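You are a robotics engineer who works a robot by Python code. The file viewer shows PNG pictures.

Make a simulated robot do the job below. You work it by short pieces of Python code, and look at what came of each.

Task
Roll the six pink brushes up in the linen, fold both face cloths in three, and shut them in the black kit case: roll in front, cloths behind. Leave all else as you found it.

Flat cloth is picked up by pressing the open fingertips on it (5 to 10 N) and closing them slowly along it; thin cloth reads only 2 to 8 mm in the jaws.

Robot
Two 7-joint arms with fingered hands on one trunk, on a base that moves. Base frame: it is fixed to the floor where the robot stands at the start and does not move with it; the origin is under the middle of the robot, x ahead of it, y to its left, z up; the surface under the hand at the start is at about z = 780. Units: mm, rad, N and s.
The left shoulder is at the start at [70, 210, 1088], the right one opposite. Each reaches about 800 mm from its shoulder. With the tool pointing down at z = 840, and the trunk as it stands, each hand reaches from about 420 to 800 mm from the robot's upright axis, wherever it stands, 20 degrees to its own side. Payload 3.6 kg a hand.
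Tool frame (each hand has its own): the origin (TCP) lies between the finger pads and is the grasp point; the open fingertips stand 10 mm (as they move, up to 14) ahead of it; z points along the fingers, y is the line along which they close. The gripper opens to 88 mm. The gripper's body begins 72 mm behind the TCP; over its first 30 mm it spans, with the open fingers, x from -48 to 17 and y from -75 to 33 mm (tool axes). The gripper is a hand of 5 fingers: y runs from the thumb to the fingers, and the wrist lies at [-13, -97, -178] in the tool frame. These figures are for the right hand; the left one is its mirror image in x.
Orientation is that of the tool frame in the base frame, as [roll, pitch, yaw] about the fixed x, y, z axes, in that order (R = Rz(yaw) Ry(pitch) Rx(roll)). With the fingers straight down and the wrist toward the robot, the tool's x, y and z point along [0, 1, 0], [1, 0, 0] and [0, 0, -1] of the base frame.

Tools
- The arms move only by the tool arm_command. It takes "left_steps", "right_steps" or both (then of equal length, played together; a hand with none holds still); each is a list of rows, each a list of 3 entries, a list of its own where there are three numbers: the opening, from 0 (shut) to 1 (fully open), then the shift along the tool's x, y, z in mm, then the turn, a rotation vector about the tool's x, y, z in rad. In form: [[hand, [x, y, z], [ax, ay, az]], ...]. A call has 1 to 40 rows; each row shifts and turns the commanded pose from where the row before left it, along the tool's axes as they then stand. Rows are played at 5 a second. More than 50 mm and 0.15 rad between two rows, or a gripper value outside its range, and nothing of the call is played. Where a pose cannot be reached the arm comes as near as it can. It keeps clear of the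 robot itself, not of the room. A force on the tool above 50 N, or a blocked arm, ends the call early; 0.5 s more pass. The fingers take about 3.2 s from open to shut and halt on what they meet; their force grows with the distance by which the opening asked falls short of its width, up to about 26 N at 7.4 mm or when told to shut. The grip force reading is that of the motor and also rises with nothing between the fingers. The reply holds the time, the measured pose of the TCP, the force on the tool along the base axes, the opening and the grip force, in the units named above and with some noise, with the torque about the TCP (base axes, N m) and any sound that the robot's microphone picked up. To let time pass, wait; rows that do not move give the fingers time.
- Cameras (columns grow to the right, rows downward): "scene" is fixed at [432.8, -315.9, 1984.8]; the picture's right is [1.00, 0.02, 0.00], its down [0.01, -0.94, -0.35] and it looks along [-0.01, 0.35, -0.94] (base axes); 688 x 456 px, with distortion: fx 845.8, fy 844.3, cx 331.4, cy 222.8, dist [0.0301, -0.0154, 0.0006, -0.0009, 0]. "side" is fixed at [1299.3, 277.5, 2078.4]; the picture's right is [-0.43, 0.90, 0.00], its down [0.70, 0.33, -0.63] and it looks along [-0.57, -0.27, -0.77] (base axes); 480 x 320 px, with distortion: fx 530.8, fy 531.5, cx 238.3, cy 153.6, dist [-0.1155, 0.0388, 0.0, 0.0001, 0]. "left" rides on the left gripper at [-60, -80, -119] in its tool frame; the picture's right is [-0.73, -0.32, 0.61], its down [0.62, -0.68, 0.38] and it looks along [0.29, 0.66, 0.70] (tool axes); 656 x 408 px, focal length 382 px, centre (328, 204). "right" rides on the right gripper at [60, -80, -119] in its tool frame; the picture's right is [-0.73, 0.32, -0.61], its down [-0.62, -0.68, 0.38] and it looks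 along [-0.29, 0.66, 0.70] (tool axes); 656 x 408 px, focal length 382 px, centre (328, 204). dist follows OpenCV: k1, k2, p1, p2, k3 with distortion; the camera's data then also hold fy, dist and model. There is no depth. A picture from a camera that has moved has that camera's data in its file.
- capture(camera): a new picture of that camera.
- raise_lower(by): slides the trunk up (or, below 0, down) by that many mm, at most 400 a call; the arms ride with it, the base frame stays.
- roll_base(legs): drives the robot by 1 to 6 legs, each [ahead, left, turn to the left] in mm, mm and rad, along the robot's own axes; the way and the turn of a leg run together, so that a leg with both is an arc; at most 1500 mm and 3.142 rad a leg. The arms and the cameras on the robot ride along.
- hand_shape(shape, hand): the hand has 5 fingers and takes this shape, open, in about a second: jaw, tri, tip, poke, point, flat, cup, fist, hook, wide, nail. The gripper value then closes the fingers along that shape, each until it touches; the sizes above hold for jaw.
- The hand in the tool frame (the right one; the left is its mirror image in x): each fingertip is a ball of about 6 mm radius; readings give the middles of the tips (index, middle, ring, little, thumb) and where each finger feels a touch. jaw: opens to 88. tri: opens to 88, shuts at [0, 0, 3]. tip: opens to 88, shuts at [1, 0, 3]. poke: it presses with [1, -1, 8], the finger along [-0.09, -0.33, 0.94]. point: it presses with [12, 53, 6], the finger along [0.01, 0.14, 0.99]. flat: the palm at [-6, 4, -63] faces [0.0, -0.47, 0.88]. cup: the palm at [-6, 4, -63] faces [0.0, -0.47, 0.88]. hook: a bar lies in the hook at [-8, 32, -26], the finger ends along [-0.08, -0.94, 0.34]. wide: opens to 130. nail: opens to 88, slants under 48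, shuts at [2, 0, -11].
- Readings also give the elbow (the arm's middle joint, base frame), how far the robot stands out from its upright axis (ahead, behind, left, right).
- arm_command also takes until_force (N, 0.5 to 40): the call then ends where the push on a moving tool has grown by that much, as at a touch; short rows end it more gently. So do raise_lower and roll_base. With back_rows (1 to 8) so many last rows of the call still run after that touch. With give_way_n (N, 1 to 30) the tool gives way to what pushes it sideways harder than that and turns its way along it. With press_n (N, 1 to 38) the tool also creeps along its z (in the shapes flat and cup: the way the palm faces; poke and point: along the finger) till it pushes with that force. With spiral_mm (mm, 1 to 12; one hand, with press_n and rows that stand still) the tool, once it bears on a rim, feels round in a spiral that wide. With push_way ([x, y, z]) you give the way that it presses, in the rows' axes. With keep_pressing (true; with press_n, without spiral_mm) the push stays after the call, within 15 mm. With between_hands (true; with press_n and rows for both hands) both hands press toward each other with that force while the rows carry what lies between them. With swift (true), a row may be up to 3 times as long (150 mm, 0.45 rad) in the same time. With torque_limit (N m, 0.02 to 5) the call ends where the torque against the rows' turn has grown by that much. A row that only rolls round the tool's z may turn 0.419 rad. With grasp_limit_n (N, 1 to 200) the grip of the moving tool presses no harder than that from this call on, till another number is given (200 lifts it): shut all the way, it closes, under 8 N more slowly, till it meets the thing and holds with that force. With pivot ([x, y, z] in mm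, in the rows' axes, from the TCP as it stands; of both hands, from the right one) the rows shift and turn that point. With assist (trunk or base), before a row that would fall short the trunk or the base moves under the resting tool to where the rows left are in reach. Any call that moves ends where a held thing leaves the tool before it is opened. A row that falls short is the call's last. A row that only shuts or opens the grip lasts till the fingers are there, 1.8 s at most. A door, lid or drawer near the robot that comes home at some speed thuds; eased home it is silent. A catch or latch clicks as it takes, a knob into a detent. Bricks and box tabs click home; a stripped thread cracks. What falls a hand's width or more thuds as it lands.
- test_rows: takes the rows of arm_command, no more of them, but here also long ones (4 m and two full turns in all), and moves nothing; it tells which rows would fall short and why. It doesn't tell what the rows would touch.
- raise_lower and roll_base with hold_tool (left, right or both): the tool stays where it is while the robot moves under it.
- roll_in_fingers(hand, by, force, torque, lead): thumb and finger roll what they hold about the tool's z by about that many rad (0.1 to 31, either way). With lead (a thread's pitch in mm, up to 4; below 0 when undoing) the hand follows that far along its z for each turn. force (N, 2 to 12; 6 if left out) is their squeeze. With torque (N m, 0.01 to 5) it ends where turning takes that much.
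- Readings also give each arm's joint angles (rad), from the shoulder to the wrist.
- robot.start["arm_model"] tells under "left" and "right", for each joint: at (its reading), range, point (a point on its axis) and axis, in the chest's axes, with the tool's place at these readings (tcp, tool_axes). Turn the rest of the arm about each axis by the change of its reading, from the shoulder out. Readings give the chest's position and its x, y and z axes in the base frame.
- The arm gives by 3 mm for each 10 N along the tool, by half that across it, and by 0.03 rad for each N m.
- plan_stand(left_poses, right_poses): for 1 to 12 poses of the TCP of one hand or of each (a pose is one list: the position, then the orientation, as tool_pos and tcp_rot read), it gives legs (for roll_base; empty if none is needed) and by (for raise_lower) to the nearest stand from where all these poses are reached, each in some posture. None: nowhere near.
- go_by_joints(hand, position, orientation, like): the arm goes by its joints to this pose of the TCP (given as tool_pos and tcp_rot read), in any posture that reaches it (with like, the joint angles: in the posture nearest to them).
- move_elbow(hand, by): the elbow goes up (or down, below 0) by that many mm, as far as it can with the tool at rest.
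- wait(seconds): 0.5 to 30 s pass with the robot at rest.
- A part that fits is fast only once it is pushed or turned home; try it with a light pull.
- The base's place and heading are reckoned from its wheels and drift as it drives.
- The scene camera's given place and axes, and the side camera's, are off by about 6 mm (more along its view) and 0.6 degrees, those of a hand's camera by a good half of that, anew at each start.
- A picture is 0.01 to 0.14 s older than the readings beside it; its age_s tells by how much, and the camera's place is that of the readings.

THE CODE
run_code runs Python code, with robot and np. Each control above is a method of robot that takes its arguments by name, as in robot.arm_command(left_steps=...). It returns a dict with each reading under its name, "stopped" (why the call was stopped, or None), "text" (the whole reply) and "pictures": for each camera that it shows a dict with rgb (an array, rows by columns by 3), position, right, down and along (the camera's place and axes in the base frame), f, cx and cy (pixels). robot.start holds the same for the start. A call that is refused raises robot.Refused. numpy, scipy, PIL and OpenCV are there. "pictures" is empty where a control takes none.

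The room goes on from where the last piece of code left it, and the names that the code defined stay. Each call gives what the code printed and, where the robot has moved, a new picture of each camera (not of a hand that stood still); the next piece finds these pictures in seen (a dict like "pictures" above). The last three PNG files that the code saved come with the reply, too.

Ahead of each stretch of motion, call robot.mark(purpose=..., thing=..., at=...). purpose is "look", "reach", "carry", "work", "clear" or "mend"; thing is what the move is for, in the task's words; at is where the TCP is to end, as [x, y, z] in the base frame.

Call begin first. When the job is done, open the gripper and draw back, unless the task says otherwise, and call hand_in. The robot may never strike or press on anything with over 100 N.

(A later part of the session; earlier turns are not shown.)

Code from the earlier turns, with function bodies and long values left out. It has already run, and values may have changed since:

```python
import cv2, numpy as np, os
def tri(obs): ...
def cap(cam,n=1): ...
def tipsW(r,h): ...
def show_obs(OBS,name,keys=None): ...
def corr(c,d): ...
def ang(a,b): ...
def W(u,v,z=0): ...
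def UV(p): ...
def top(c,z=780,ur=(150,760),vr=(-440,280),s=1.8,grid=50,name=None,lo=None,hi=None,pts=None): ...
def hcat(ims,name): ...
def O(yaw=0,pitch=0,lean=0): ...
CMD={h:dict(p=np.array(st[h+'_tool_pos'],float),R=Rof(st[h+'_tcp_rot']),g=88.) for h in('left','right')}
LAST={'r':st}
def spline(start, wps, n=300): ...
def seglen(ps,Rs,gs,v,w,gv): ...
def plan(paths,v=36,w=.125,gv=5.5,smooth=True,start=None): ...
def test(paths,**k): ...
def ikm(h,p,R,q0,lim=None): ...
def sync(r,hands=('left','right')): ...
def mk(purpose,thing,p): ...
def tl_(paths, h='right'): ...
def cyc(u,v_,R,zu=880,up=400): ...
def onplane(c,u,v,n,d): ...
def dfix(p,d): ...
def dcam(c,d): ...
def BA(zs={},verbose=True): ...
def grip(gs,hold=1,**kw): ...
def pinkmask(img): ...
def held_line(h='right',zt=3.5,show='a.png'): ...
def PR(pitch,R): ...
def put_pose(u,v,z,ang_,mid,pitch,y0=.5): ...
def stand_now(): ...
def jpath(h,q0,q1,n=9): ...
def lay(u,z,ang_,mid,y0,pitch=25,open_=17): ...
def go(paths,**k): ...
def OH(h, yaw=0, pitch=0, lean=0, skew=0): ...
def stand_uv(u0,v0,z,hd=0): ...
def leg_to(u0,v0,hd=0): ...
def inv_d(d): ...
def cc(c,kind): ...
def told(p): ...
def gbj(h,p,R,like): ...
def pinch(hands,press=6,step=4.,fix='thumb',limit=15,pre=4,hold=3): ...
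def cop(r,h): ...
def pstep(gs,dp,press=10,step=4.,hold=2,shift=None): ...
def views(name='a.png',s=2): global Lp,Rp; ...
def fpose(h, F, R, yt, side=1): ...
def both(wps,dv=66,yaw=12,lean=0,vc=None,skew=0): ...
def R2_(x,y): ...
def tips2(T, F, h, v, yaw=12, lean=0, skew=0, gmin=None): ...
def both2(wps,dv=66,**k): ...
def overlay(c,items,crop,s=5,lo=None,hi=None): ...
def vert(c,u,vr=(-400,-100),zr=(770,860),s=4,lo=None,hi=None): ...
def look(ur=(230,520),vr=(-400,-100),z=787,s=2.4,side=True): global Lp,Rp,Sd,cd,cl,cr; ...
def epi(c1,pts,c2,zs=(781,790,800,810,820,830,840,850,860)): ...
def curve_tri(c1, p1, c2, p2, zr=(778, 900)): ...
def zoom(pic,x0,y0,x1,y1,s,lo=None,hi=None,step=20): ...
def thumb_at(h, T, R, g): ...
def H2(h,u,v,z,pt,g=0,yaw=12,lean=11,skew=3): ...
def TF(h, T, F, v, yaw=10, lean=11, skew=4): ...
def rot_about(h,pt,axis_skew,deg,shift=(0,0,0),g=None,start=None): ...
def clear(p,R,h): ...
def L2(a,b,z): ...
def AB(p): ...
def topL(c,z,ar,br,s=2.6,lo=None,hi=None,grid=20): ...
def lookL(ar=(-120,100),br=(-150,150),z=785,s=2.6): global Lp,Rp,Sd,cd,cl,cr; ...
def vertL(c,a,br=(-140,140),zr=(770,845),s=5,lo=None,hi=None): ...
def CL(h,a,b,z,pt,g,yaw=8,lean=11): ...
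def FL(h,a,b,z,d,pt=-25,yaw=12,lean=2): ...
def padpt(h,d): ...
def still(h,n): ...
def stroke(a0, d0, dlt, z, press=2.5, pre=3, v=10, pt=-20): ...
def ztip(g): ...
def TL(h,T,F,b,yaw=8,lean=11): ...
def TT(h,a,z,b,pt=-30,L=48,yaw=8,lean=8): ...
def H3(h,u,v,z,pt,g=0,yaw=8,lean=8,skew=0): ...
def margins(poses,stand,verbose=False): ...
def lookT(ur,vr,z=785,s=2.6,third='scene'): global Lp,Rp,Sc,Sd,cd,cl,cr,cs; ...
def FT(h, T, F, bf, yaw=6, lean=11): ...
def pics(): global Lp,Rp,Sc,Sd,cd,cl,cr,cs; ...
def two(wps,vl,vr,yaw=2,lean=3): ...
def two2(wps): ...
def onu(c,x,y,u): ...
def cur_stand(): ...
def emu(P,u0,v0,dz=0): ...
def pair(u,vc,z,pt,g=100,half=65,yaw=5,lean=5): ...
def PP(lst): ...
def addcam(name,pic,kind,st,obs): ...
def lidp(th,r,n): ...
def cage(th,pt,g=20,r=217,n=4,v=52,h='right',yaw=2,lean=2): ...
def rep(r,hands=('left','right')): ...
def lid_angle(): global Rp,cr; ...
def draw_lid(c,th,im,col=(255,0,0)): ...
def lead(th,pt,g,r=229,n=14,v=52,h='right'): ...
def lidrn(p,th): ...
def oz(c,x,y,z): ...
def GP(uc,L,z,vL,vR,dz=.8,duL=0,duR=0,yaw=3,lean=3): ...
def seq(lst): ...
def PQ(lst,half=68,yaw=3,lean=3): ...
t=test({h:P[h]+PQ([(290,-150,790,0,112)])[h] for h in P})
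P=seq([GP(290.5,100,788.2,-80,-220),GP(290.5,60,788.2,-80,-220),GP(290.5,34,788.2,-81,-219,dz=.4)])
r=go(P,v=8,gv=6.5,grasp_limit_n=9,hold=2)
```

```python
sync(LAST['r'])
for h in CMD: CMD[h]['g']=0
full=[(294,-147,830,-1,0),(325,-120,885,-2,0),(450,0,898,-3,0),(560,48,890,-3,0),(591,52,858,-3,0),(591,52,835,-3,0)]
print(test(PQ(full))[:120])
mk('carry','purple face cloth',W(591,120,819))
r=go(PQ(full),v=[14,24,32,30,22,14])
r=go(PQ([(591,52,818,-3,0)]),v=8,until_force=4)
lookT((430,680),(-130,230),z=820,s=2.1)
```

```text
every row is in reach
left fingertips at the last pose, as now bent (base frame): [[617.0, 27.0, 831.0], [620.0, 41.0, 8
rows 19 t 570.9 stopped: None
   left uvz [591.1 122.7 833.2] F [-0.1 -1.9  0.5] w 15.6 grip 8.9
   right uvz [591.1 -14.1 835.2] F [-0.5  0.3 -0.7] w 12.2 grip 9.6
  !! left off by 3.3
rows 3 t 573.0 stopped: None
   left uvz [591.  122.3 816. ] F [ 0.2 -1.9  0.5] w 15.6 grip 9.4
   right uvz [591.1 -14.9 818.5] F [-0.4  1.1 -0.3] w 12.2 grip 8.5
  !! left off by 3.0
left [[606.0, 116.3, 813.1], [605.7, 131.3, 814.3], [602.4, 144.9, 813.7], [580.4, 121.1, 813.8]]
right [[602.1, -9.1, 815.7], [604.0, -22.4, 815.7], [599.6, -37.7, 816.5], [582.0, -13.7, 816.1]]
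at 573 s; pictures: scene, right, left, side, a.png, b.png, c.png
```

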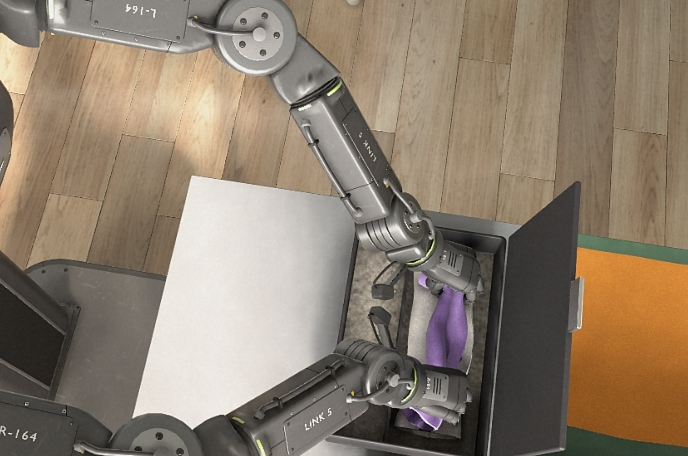

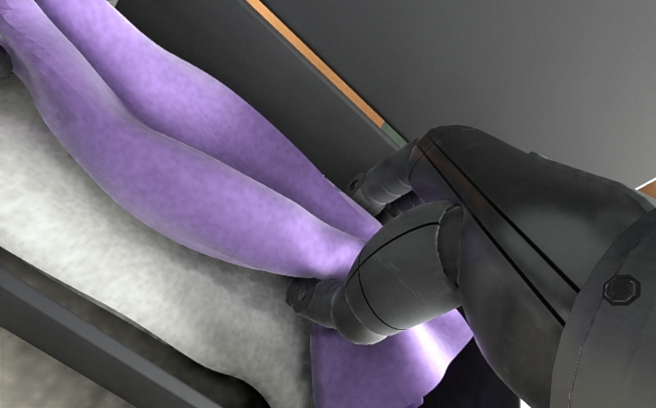

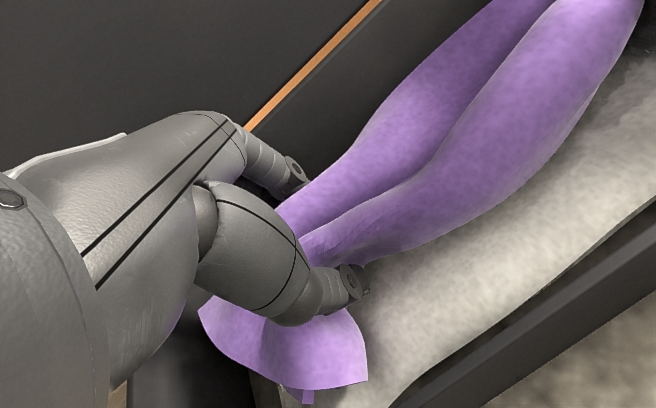

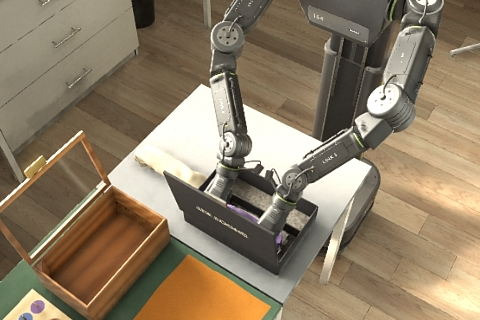

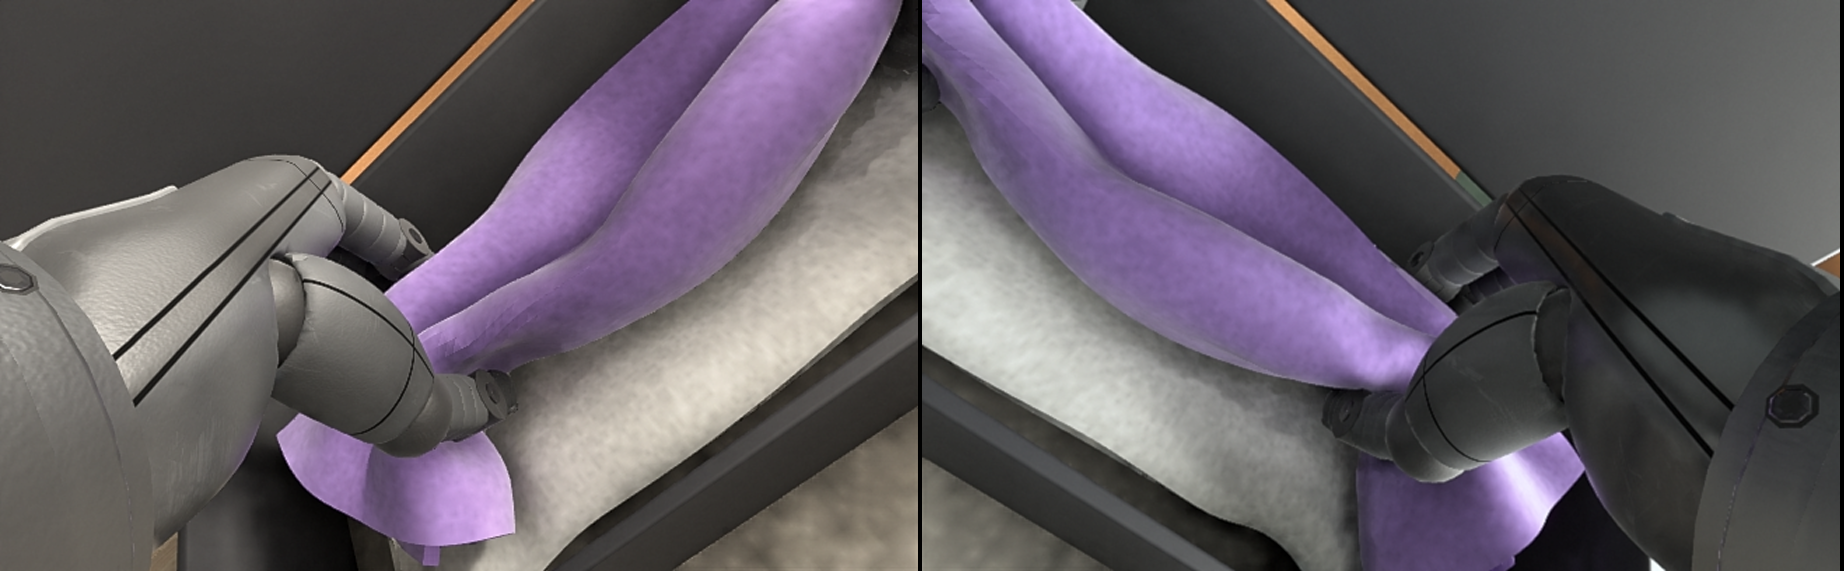

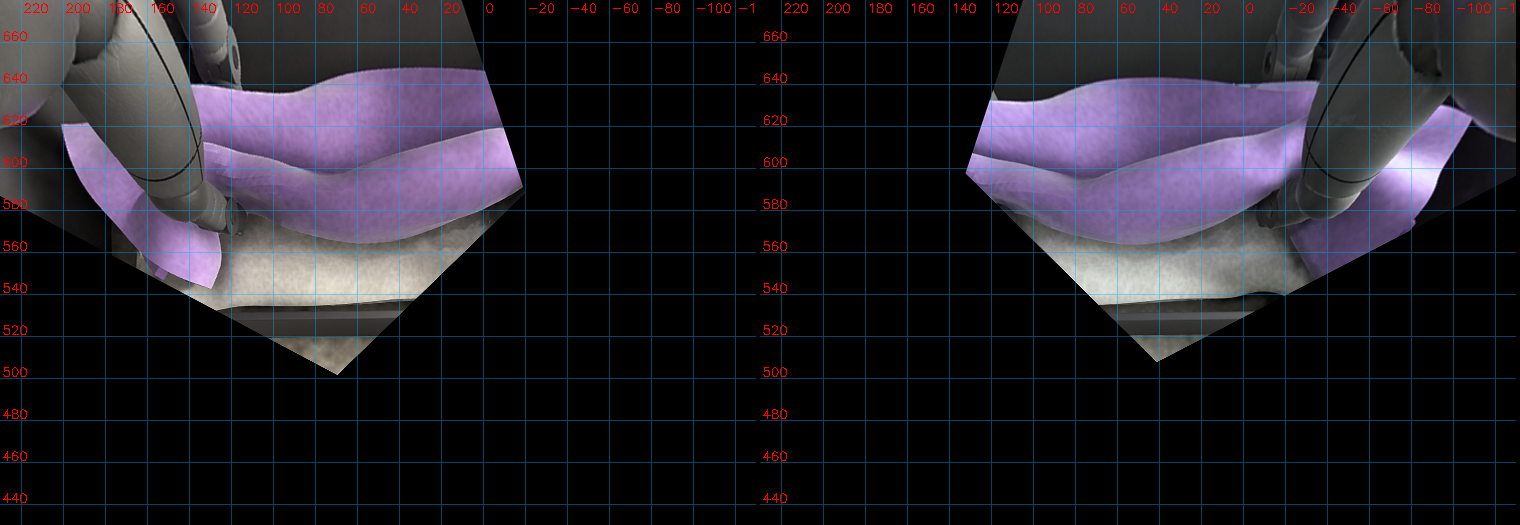

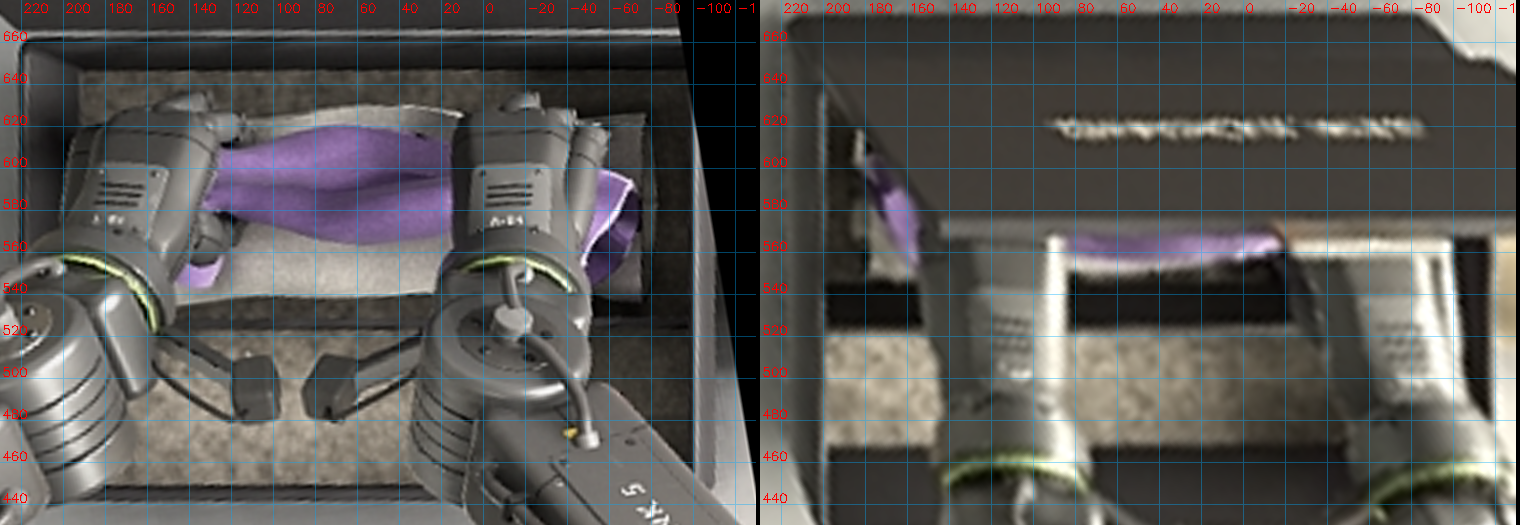

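```python
for h in CMD: CMD[h]['g']=15
mk('clear','purple face cloth',W(575,120,890))
try:
    r=go(PQ([(591,52,822,-2,42),(589,52,825,-2,82),(588,52,850,-2,84),(575,50,895,-3,84)]),v=[10,10,14,24],gv=7)
except RuntimeError as e: print(e)
lookT((430,680),(-130,230),z=820,s=2.1)
```

```text
rows 14 t 577.9 stopped: None
   left uvz [574.9 120.8 893.2] F [ 0.1  0.2 -0.6] w 81.4 grip 0.2
   right uvz [574.6 -17.6 895.5] F [-0.  -0.4  0.1] w 84.2 grip 0.1
  !! left off by 3.3
left [[620.3, 113.8, 892.3], [623.5, 126.5, 893.0], [624.7, 141.2, 893.3], [526.6, 123.2, 888.8]]
right [[620.6, -9.0, 895.3], [622.4, -23.7, 893.5], [623.3, -38.3, 896.8], [526.8, -20.2, 890.6]]
at 578 s; pictures: scene, right, left, side, a.png, b.png, c.png
```

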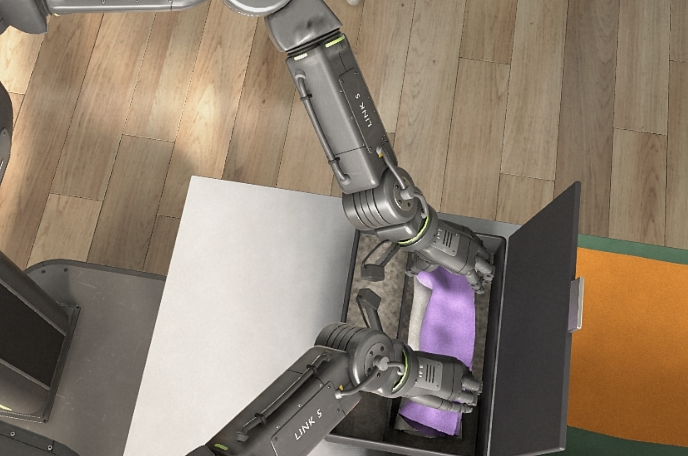

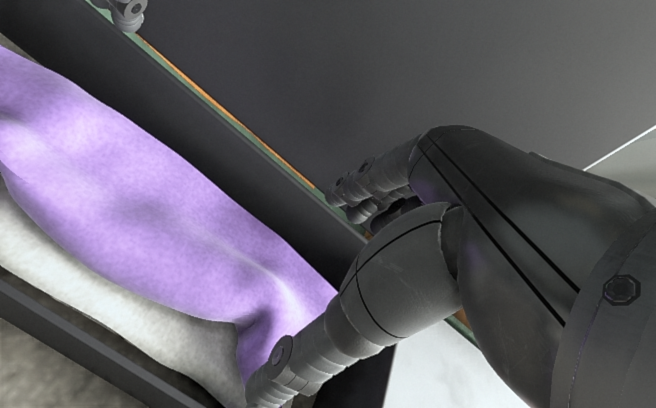

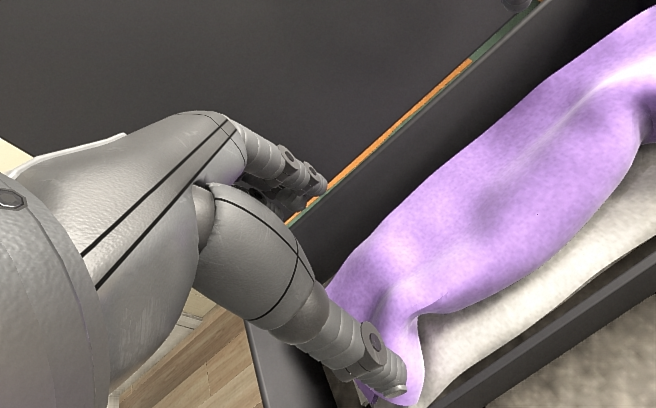

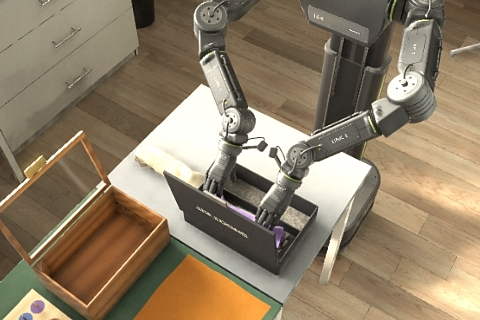

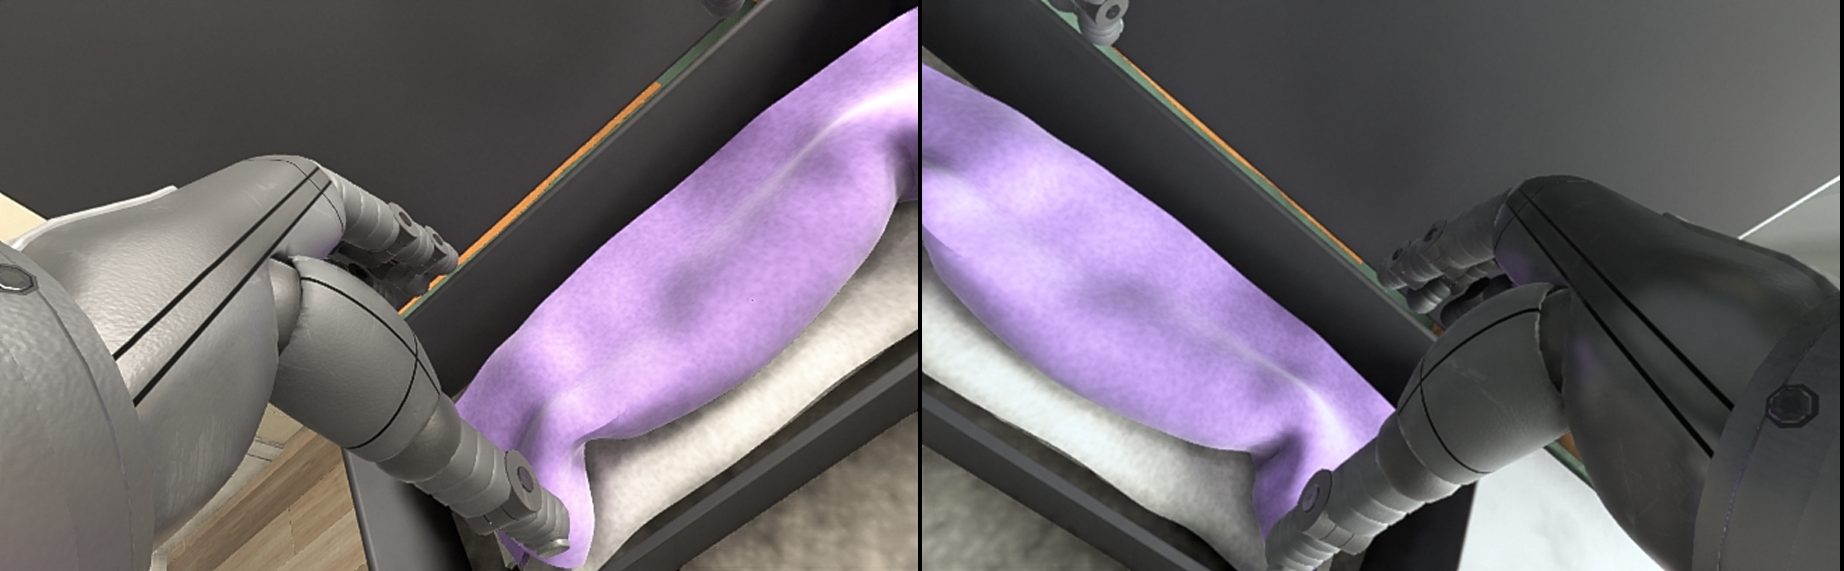

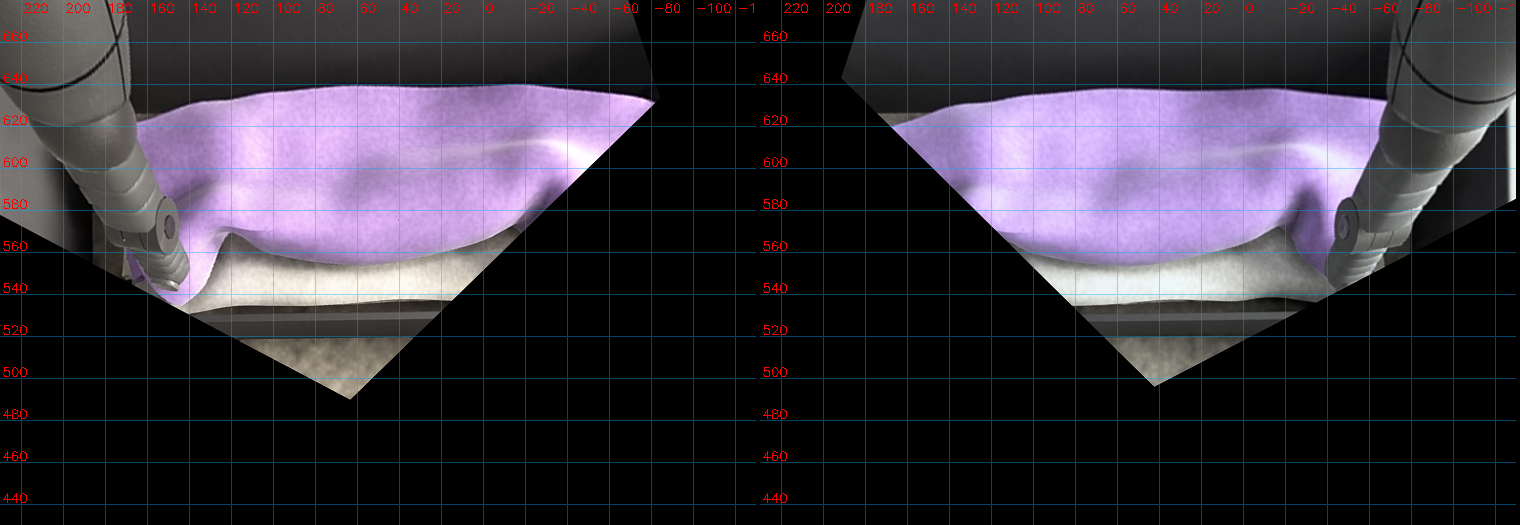

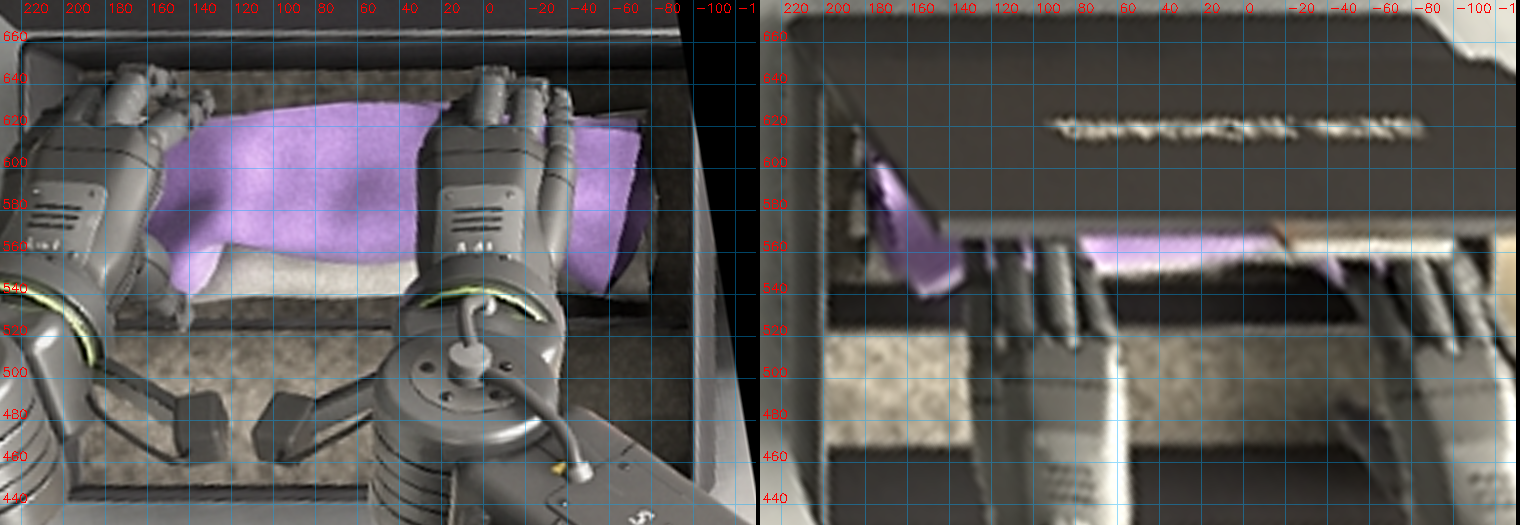

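```python
Lp=cap('left',4);Rp=cap('right',4);Sc=cap('scene',6);Sd=cap('side',8)
hcat([zoom(Lp,300,200,520,408,4),zoom(Rp,150,230,380,408,4,lo=0,hi=220)],'a.png')
hcat([zoom(Sc,385,235,495,456,4,lo=0,hi=200,step=10),zoom(Sd,240,200,300,270,10,lo=0,hi=220,step=10)],'b.png')
```

```text
at 578 s; pictures: a.png, b.png
```

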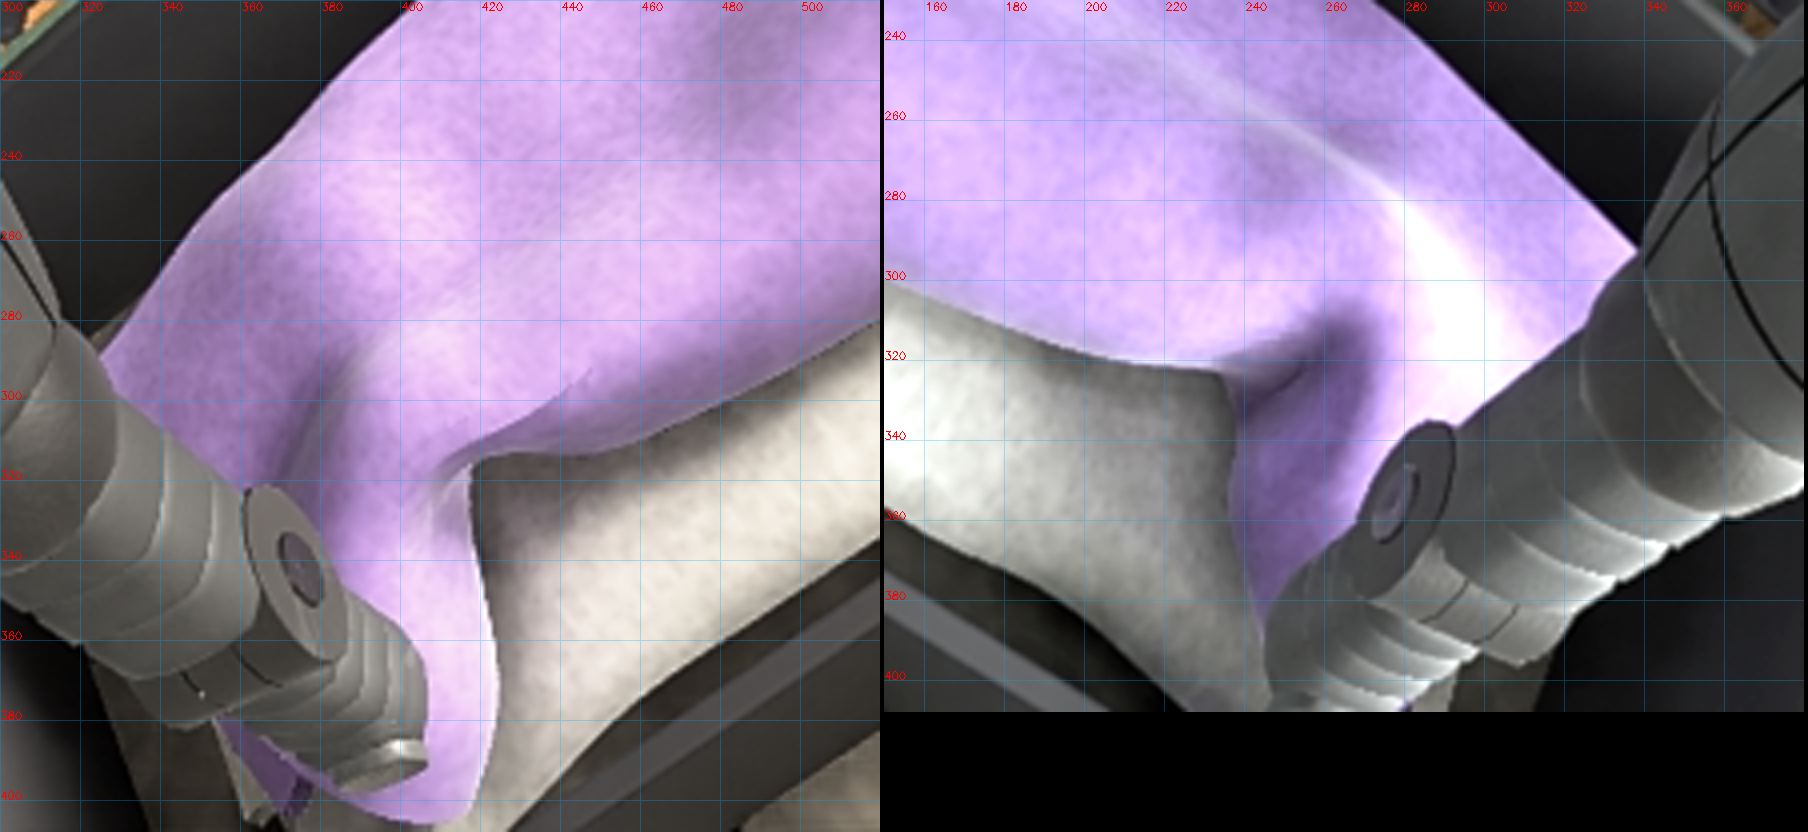

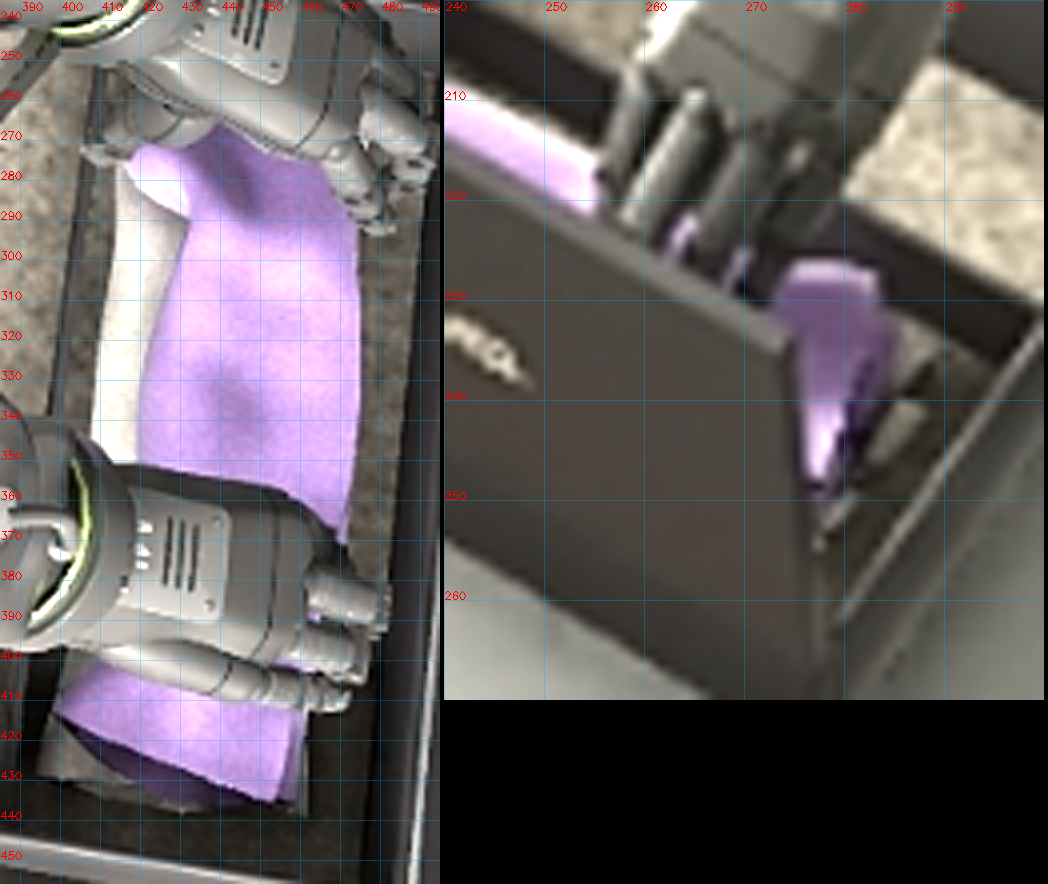

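```python
cl=cc(Lp,'left');cr=cc(Rp,'right');cs=cc(Sc,'scene');cd=cc(Sd,'side')
for nm,obs in [('Lcorner',[(cl,414,404),(cs,416.5,277.5)]),('Lcorner side',[(cd,283,227.5),(cs,416.5,277.5)]),('Lkink',[(cl,418,315),(cs,432,290)])]:
    p,res=tri(obs);print(nm,AB(p),np.round(res,1))
# dense stereo-like check: top views at several heights from scene and hand cameras
ims=[]
for z in(812,826,840):
    ims.append(np.vstack([top(c,z,(520,660),(-100,205),1.7,20) for c in(cs,cl,cr)]))
hcat(ims,'a.png')
```

```text
Lcorner [539.6 146.8 804.3] [3.8 3.8]
Lcorner side [536.3 146.1 807.4] [5.5 5.5]
Lkink [562.1 116.8 837. ] [0.6 0.6]
at 578 s; pictures: a.png
```

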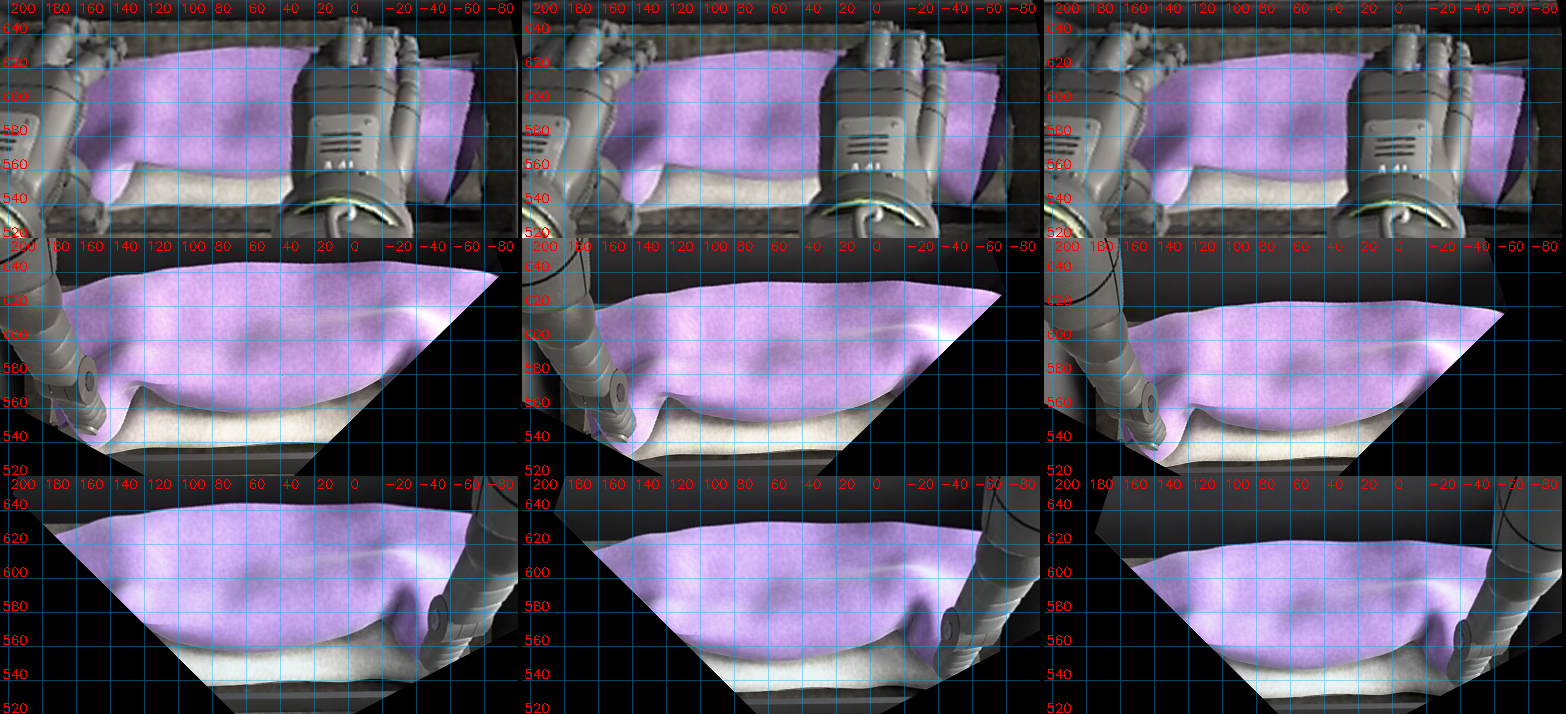

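```python
def TH2(uL,vL,uR,vR,z,pt=-20,L=70,yaw=15,lean=0): return TT('left',uL,z,vL,pt,L,yaw,lean),TT('right',uR,z,vR,pt,L,yaw,lean)
lst=[TH2(552,140,553,-40,858,-16,76,12,1),TH2(556,142,557,-44,838),TH2(556,143,557,-45,820),TH2(554,171,555,-65,820)]
P=seq(lst)
t=test(P);print(t[:700])
print([ (AB(a[0]),AB(b[0])) for a,b in lst])
```

```text
every row is in reach
left fingertips at the last pose, as now bent (base frame): [[642.0, 55.0, 845.0], [649.0, 67.0, 847.0], [654.0, 80.0, 850.0], [650.0, 93.0, 865.0], [562.0, 96.0, 815.0]]
right fingertips at the last pose, as now bent (base frame): [[616.0, -128.0, 847.0], [619.0, -143.0, 848.0], [620.0, -156.0, 853.0], [613.0, -168.0, 866.0], [529.0, -146.0, 817.0]]
[(array([587.8, 132. , 871.1]), array([588.8, -32. , 871.1])), (array([587.9, 132.6, 852.8]), array([588.9, -34.6, 852.8])), (array([587.9, 133.6, 834.8]), array([588.9, -35.6, 834.8])), (array([585.9, 161.6, 834.8]), array([586.9, -55.6, 834.8]))]
at 578 s; pictures: scene, side
```

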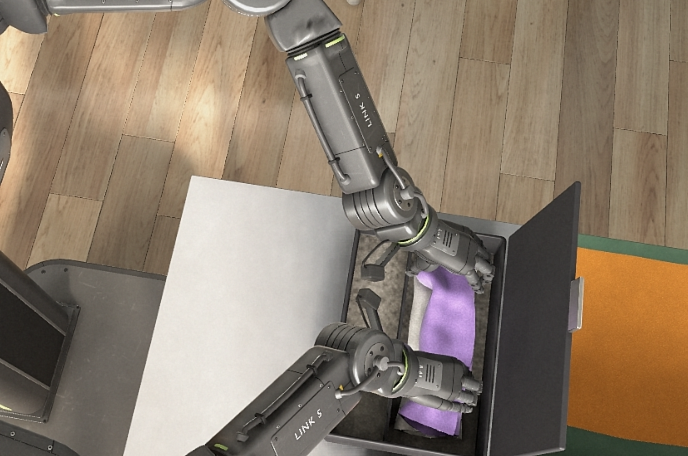

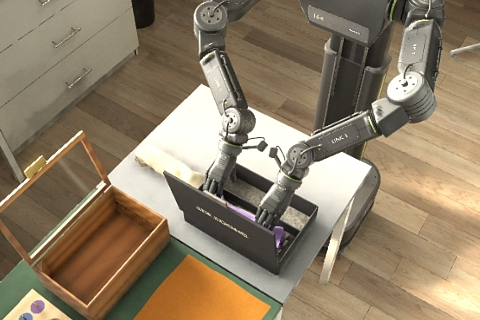

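```python
mk('mend','purple face cloth',lst[-1][0][0])
r=go(seq(lst[:3]),v=[22,16,9])
lookT((500,680),(-130,230),z=822,s=2.1)
```

```text
rows 7 t 579.9 stopped: None
   left uvz [587.8 136.1 832.9] F [0.2 0.1 0.4] w 61.6 grip 0.0
   right uvz [588.4 -35.2 835.5] F [-0.6 -1.1  0.4] w 59.6 grip 0.0
  !! left off by 3.1
left [[620.3, 121.8, 840.8], [623.7, 135.9, 842.5], [626.3, 149.1, 846.3], [555.4, 146.3, 817.1]]
right [[622.0, -20.5, 843.5], [624.6, -35.3, 846.0], [627.5, -48.8, 849.7], [556.2, -44.8, 821.2]]
at 580 s; pictures: scene, right, left, side, a.png, b.png, c.png
```

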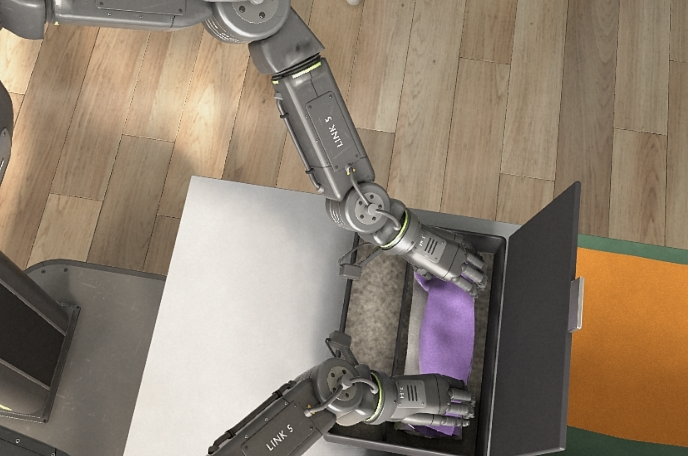

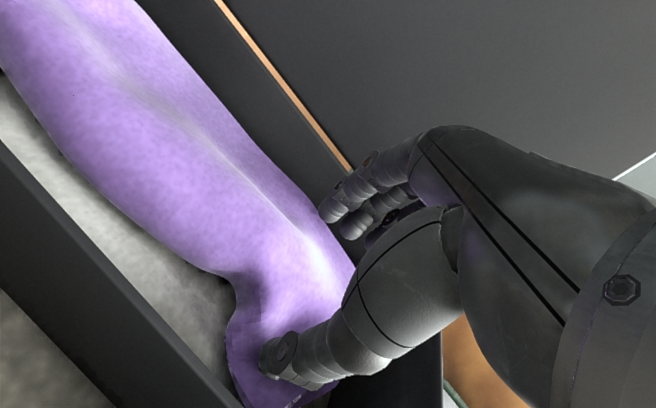

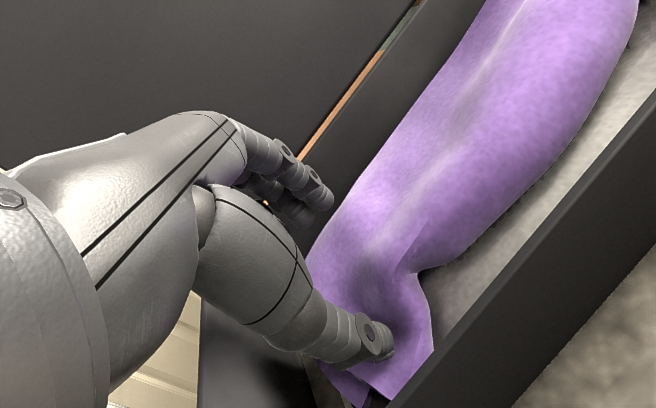

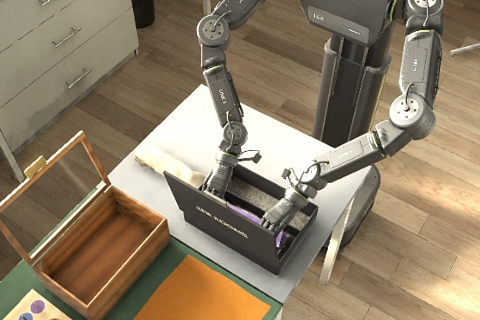

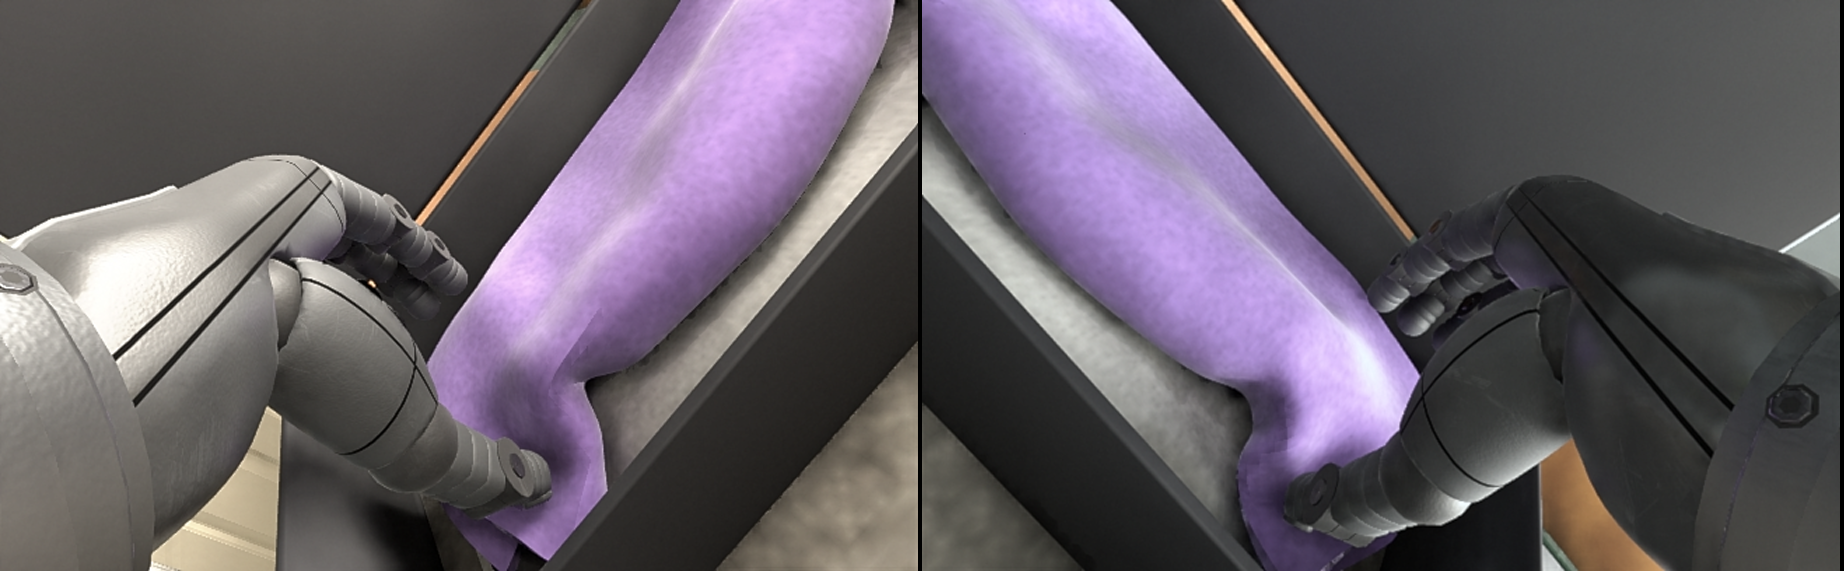

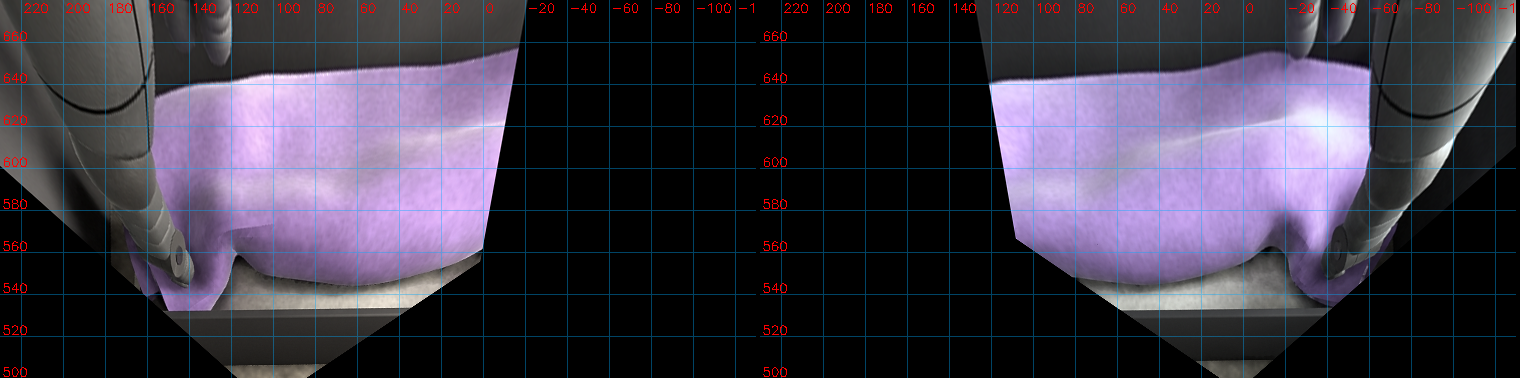

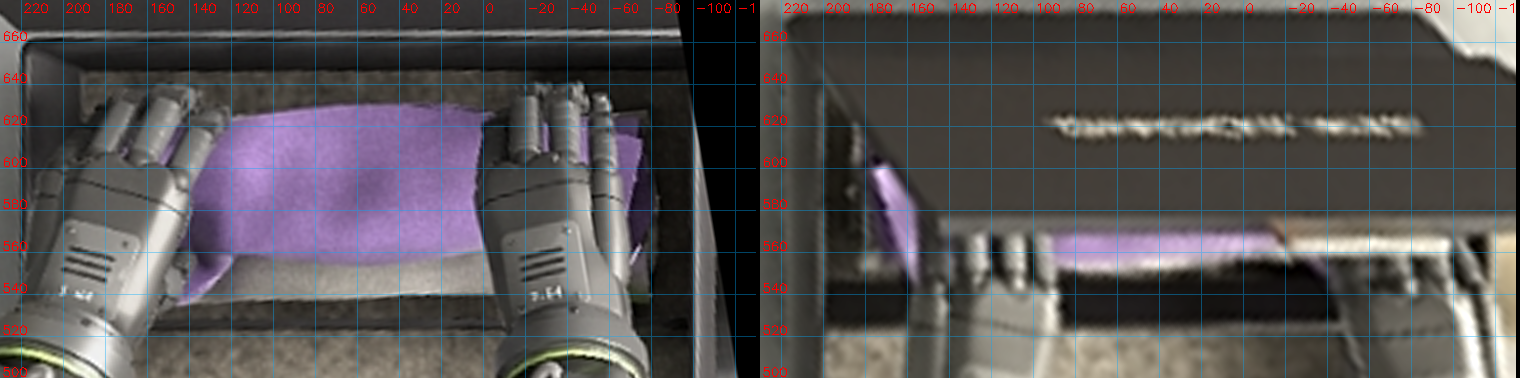

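```python
r=go(seq([TH2(555,152,556,-53,819.5),TH2(554,167,555,-66,819.5)]),v=7,hold=1)
lookT((500,680),(-130,230),z=822,s=2.1)
```

```text
rows 5 t 581.2 stopped: None
   left uvz [585.7 160.1 832. ] F [-0.   0.1  0.9] w 61.9 grip 0.1
   right uvz [586.1 -56.2 835. ] F [-1.  -1.7 -0.6] w 59.6 grip 0.1
  !! left off by 3.4
left [[618.2, 145.9, 839.9], [621.6, 160.0, 841.6], [624.2, 173.1, 845.4], [553.3, 170.3, 816.2]]
right [[619.7, -41.5, 843.0], [622.3, -56.2, 845.5], [625.2, -69.7, 849.2], [553.9, -65.8, 820.7]]
at 581 s; pictures: scene, right, left, side, a.png, b.png, c.png
```

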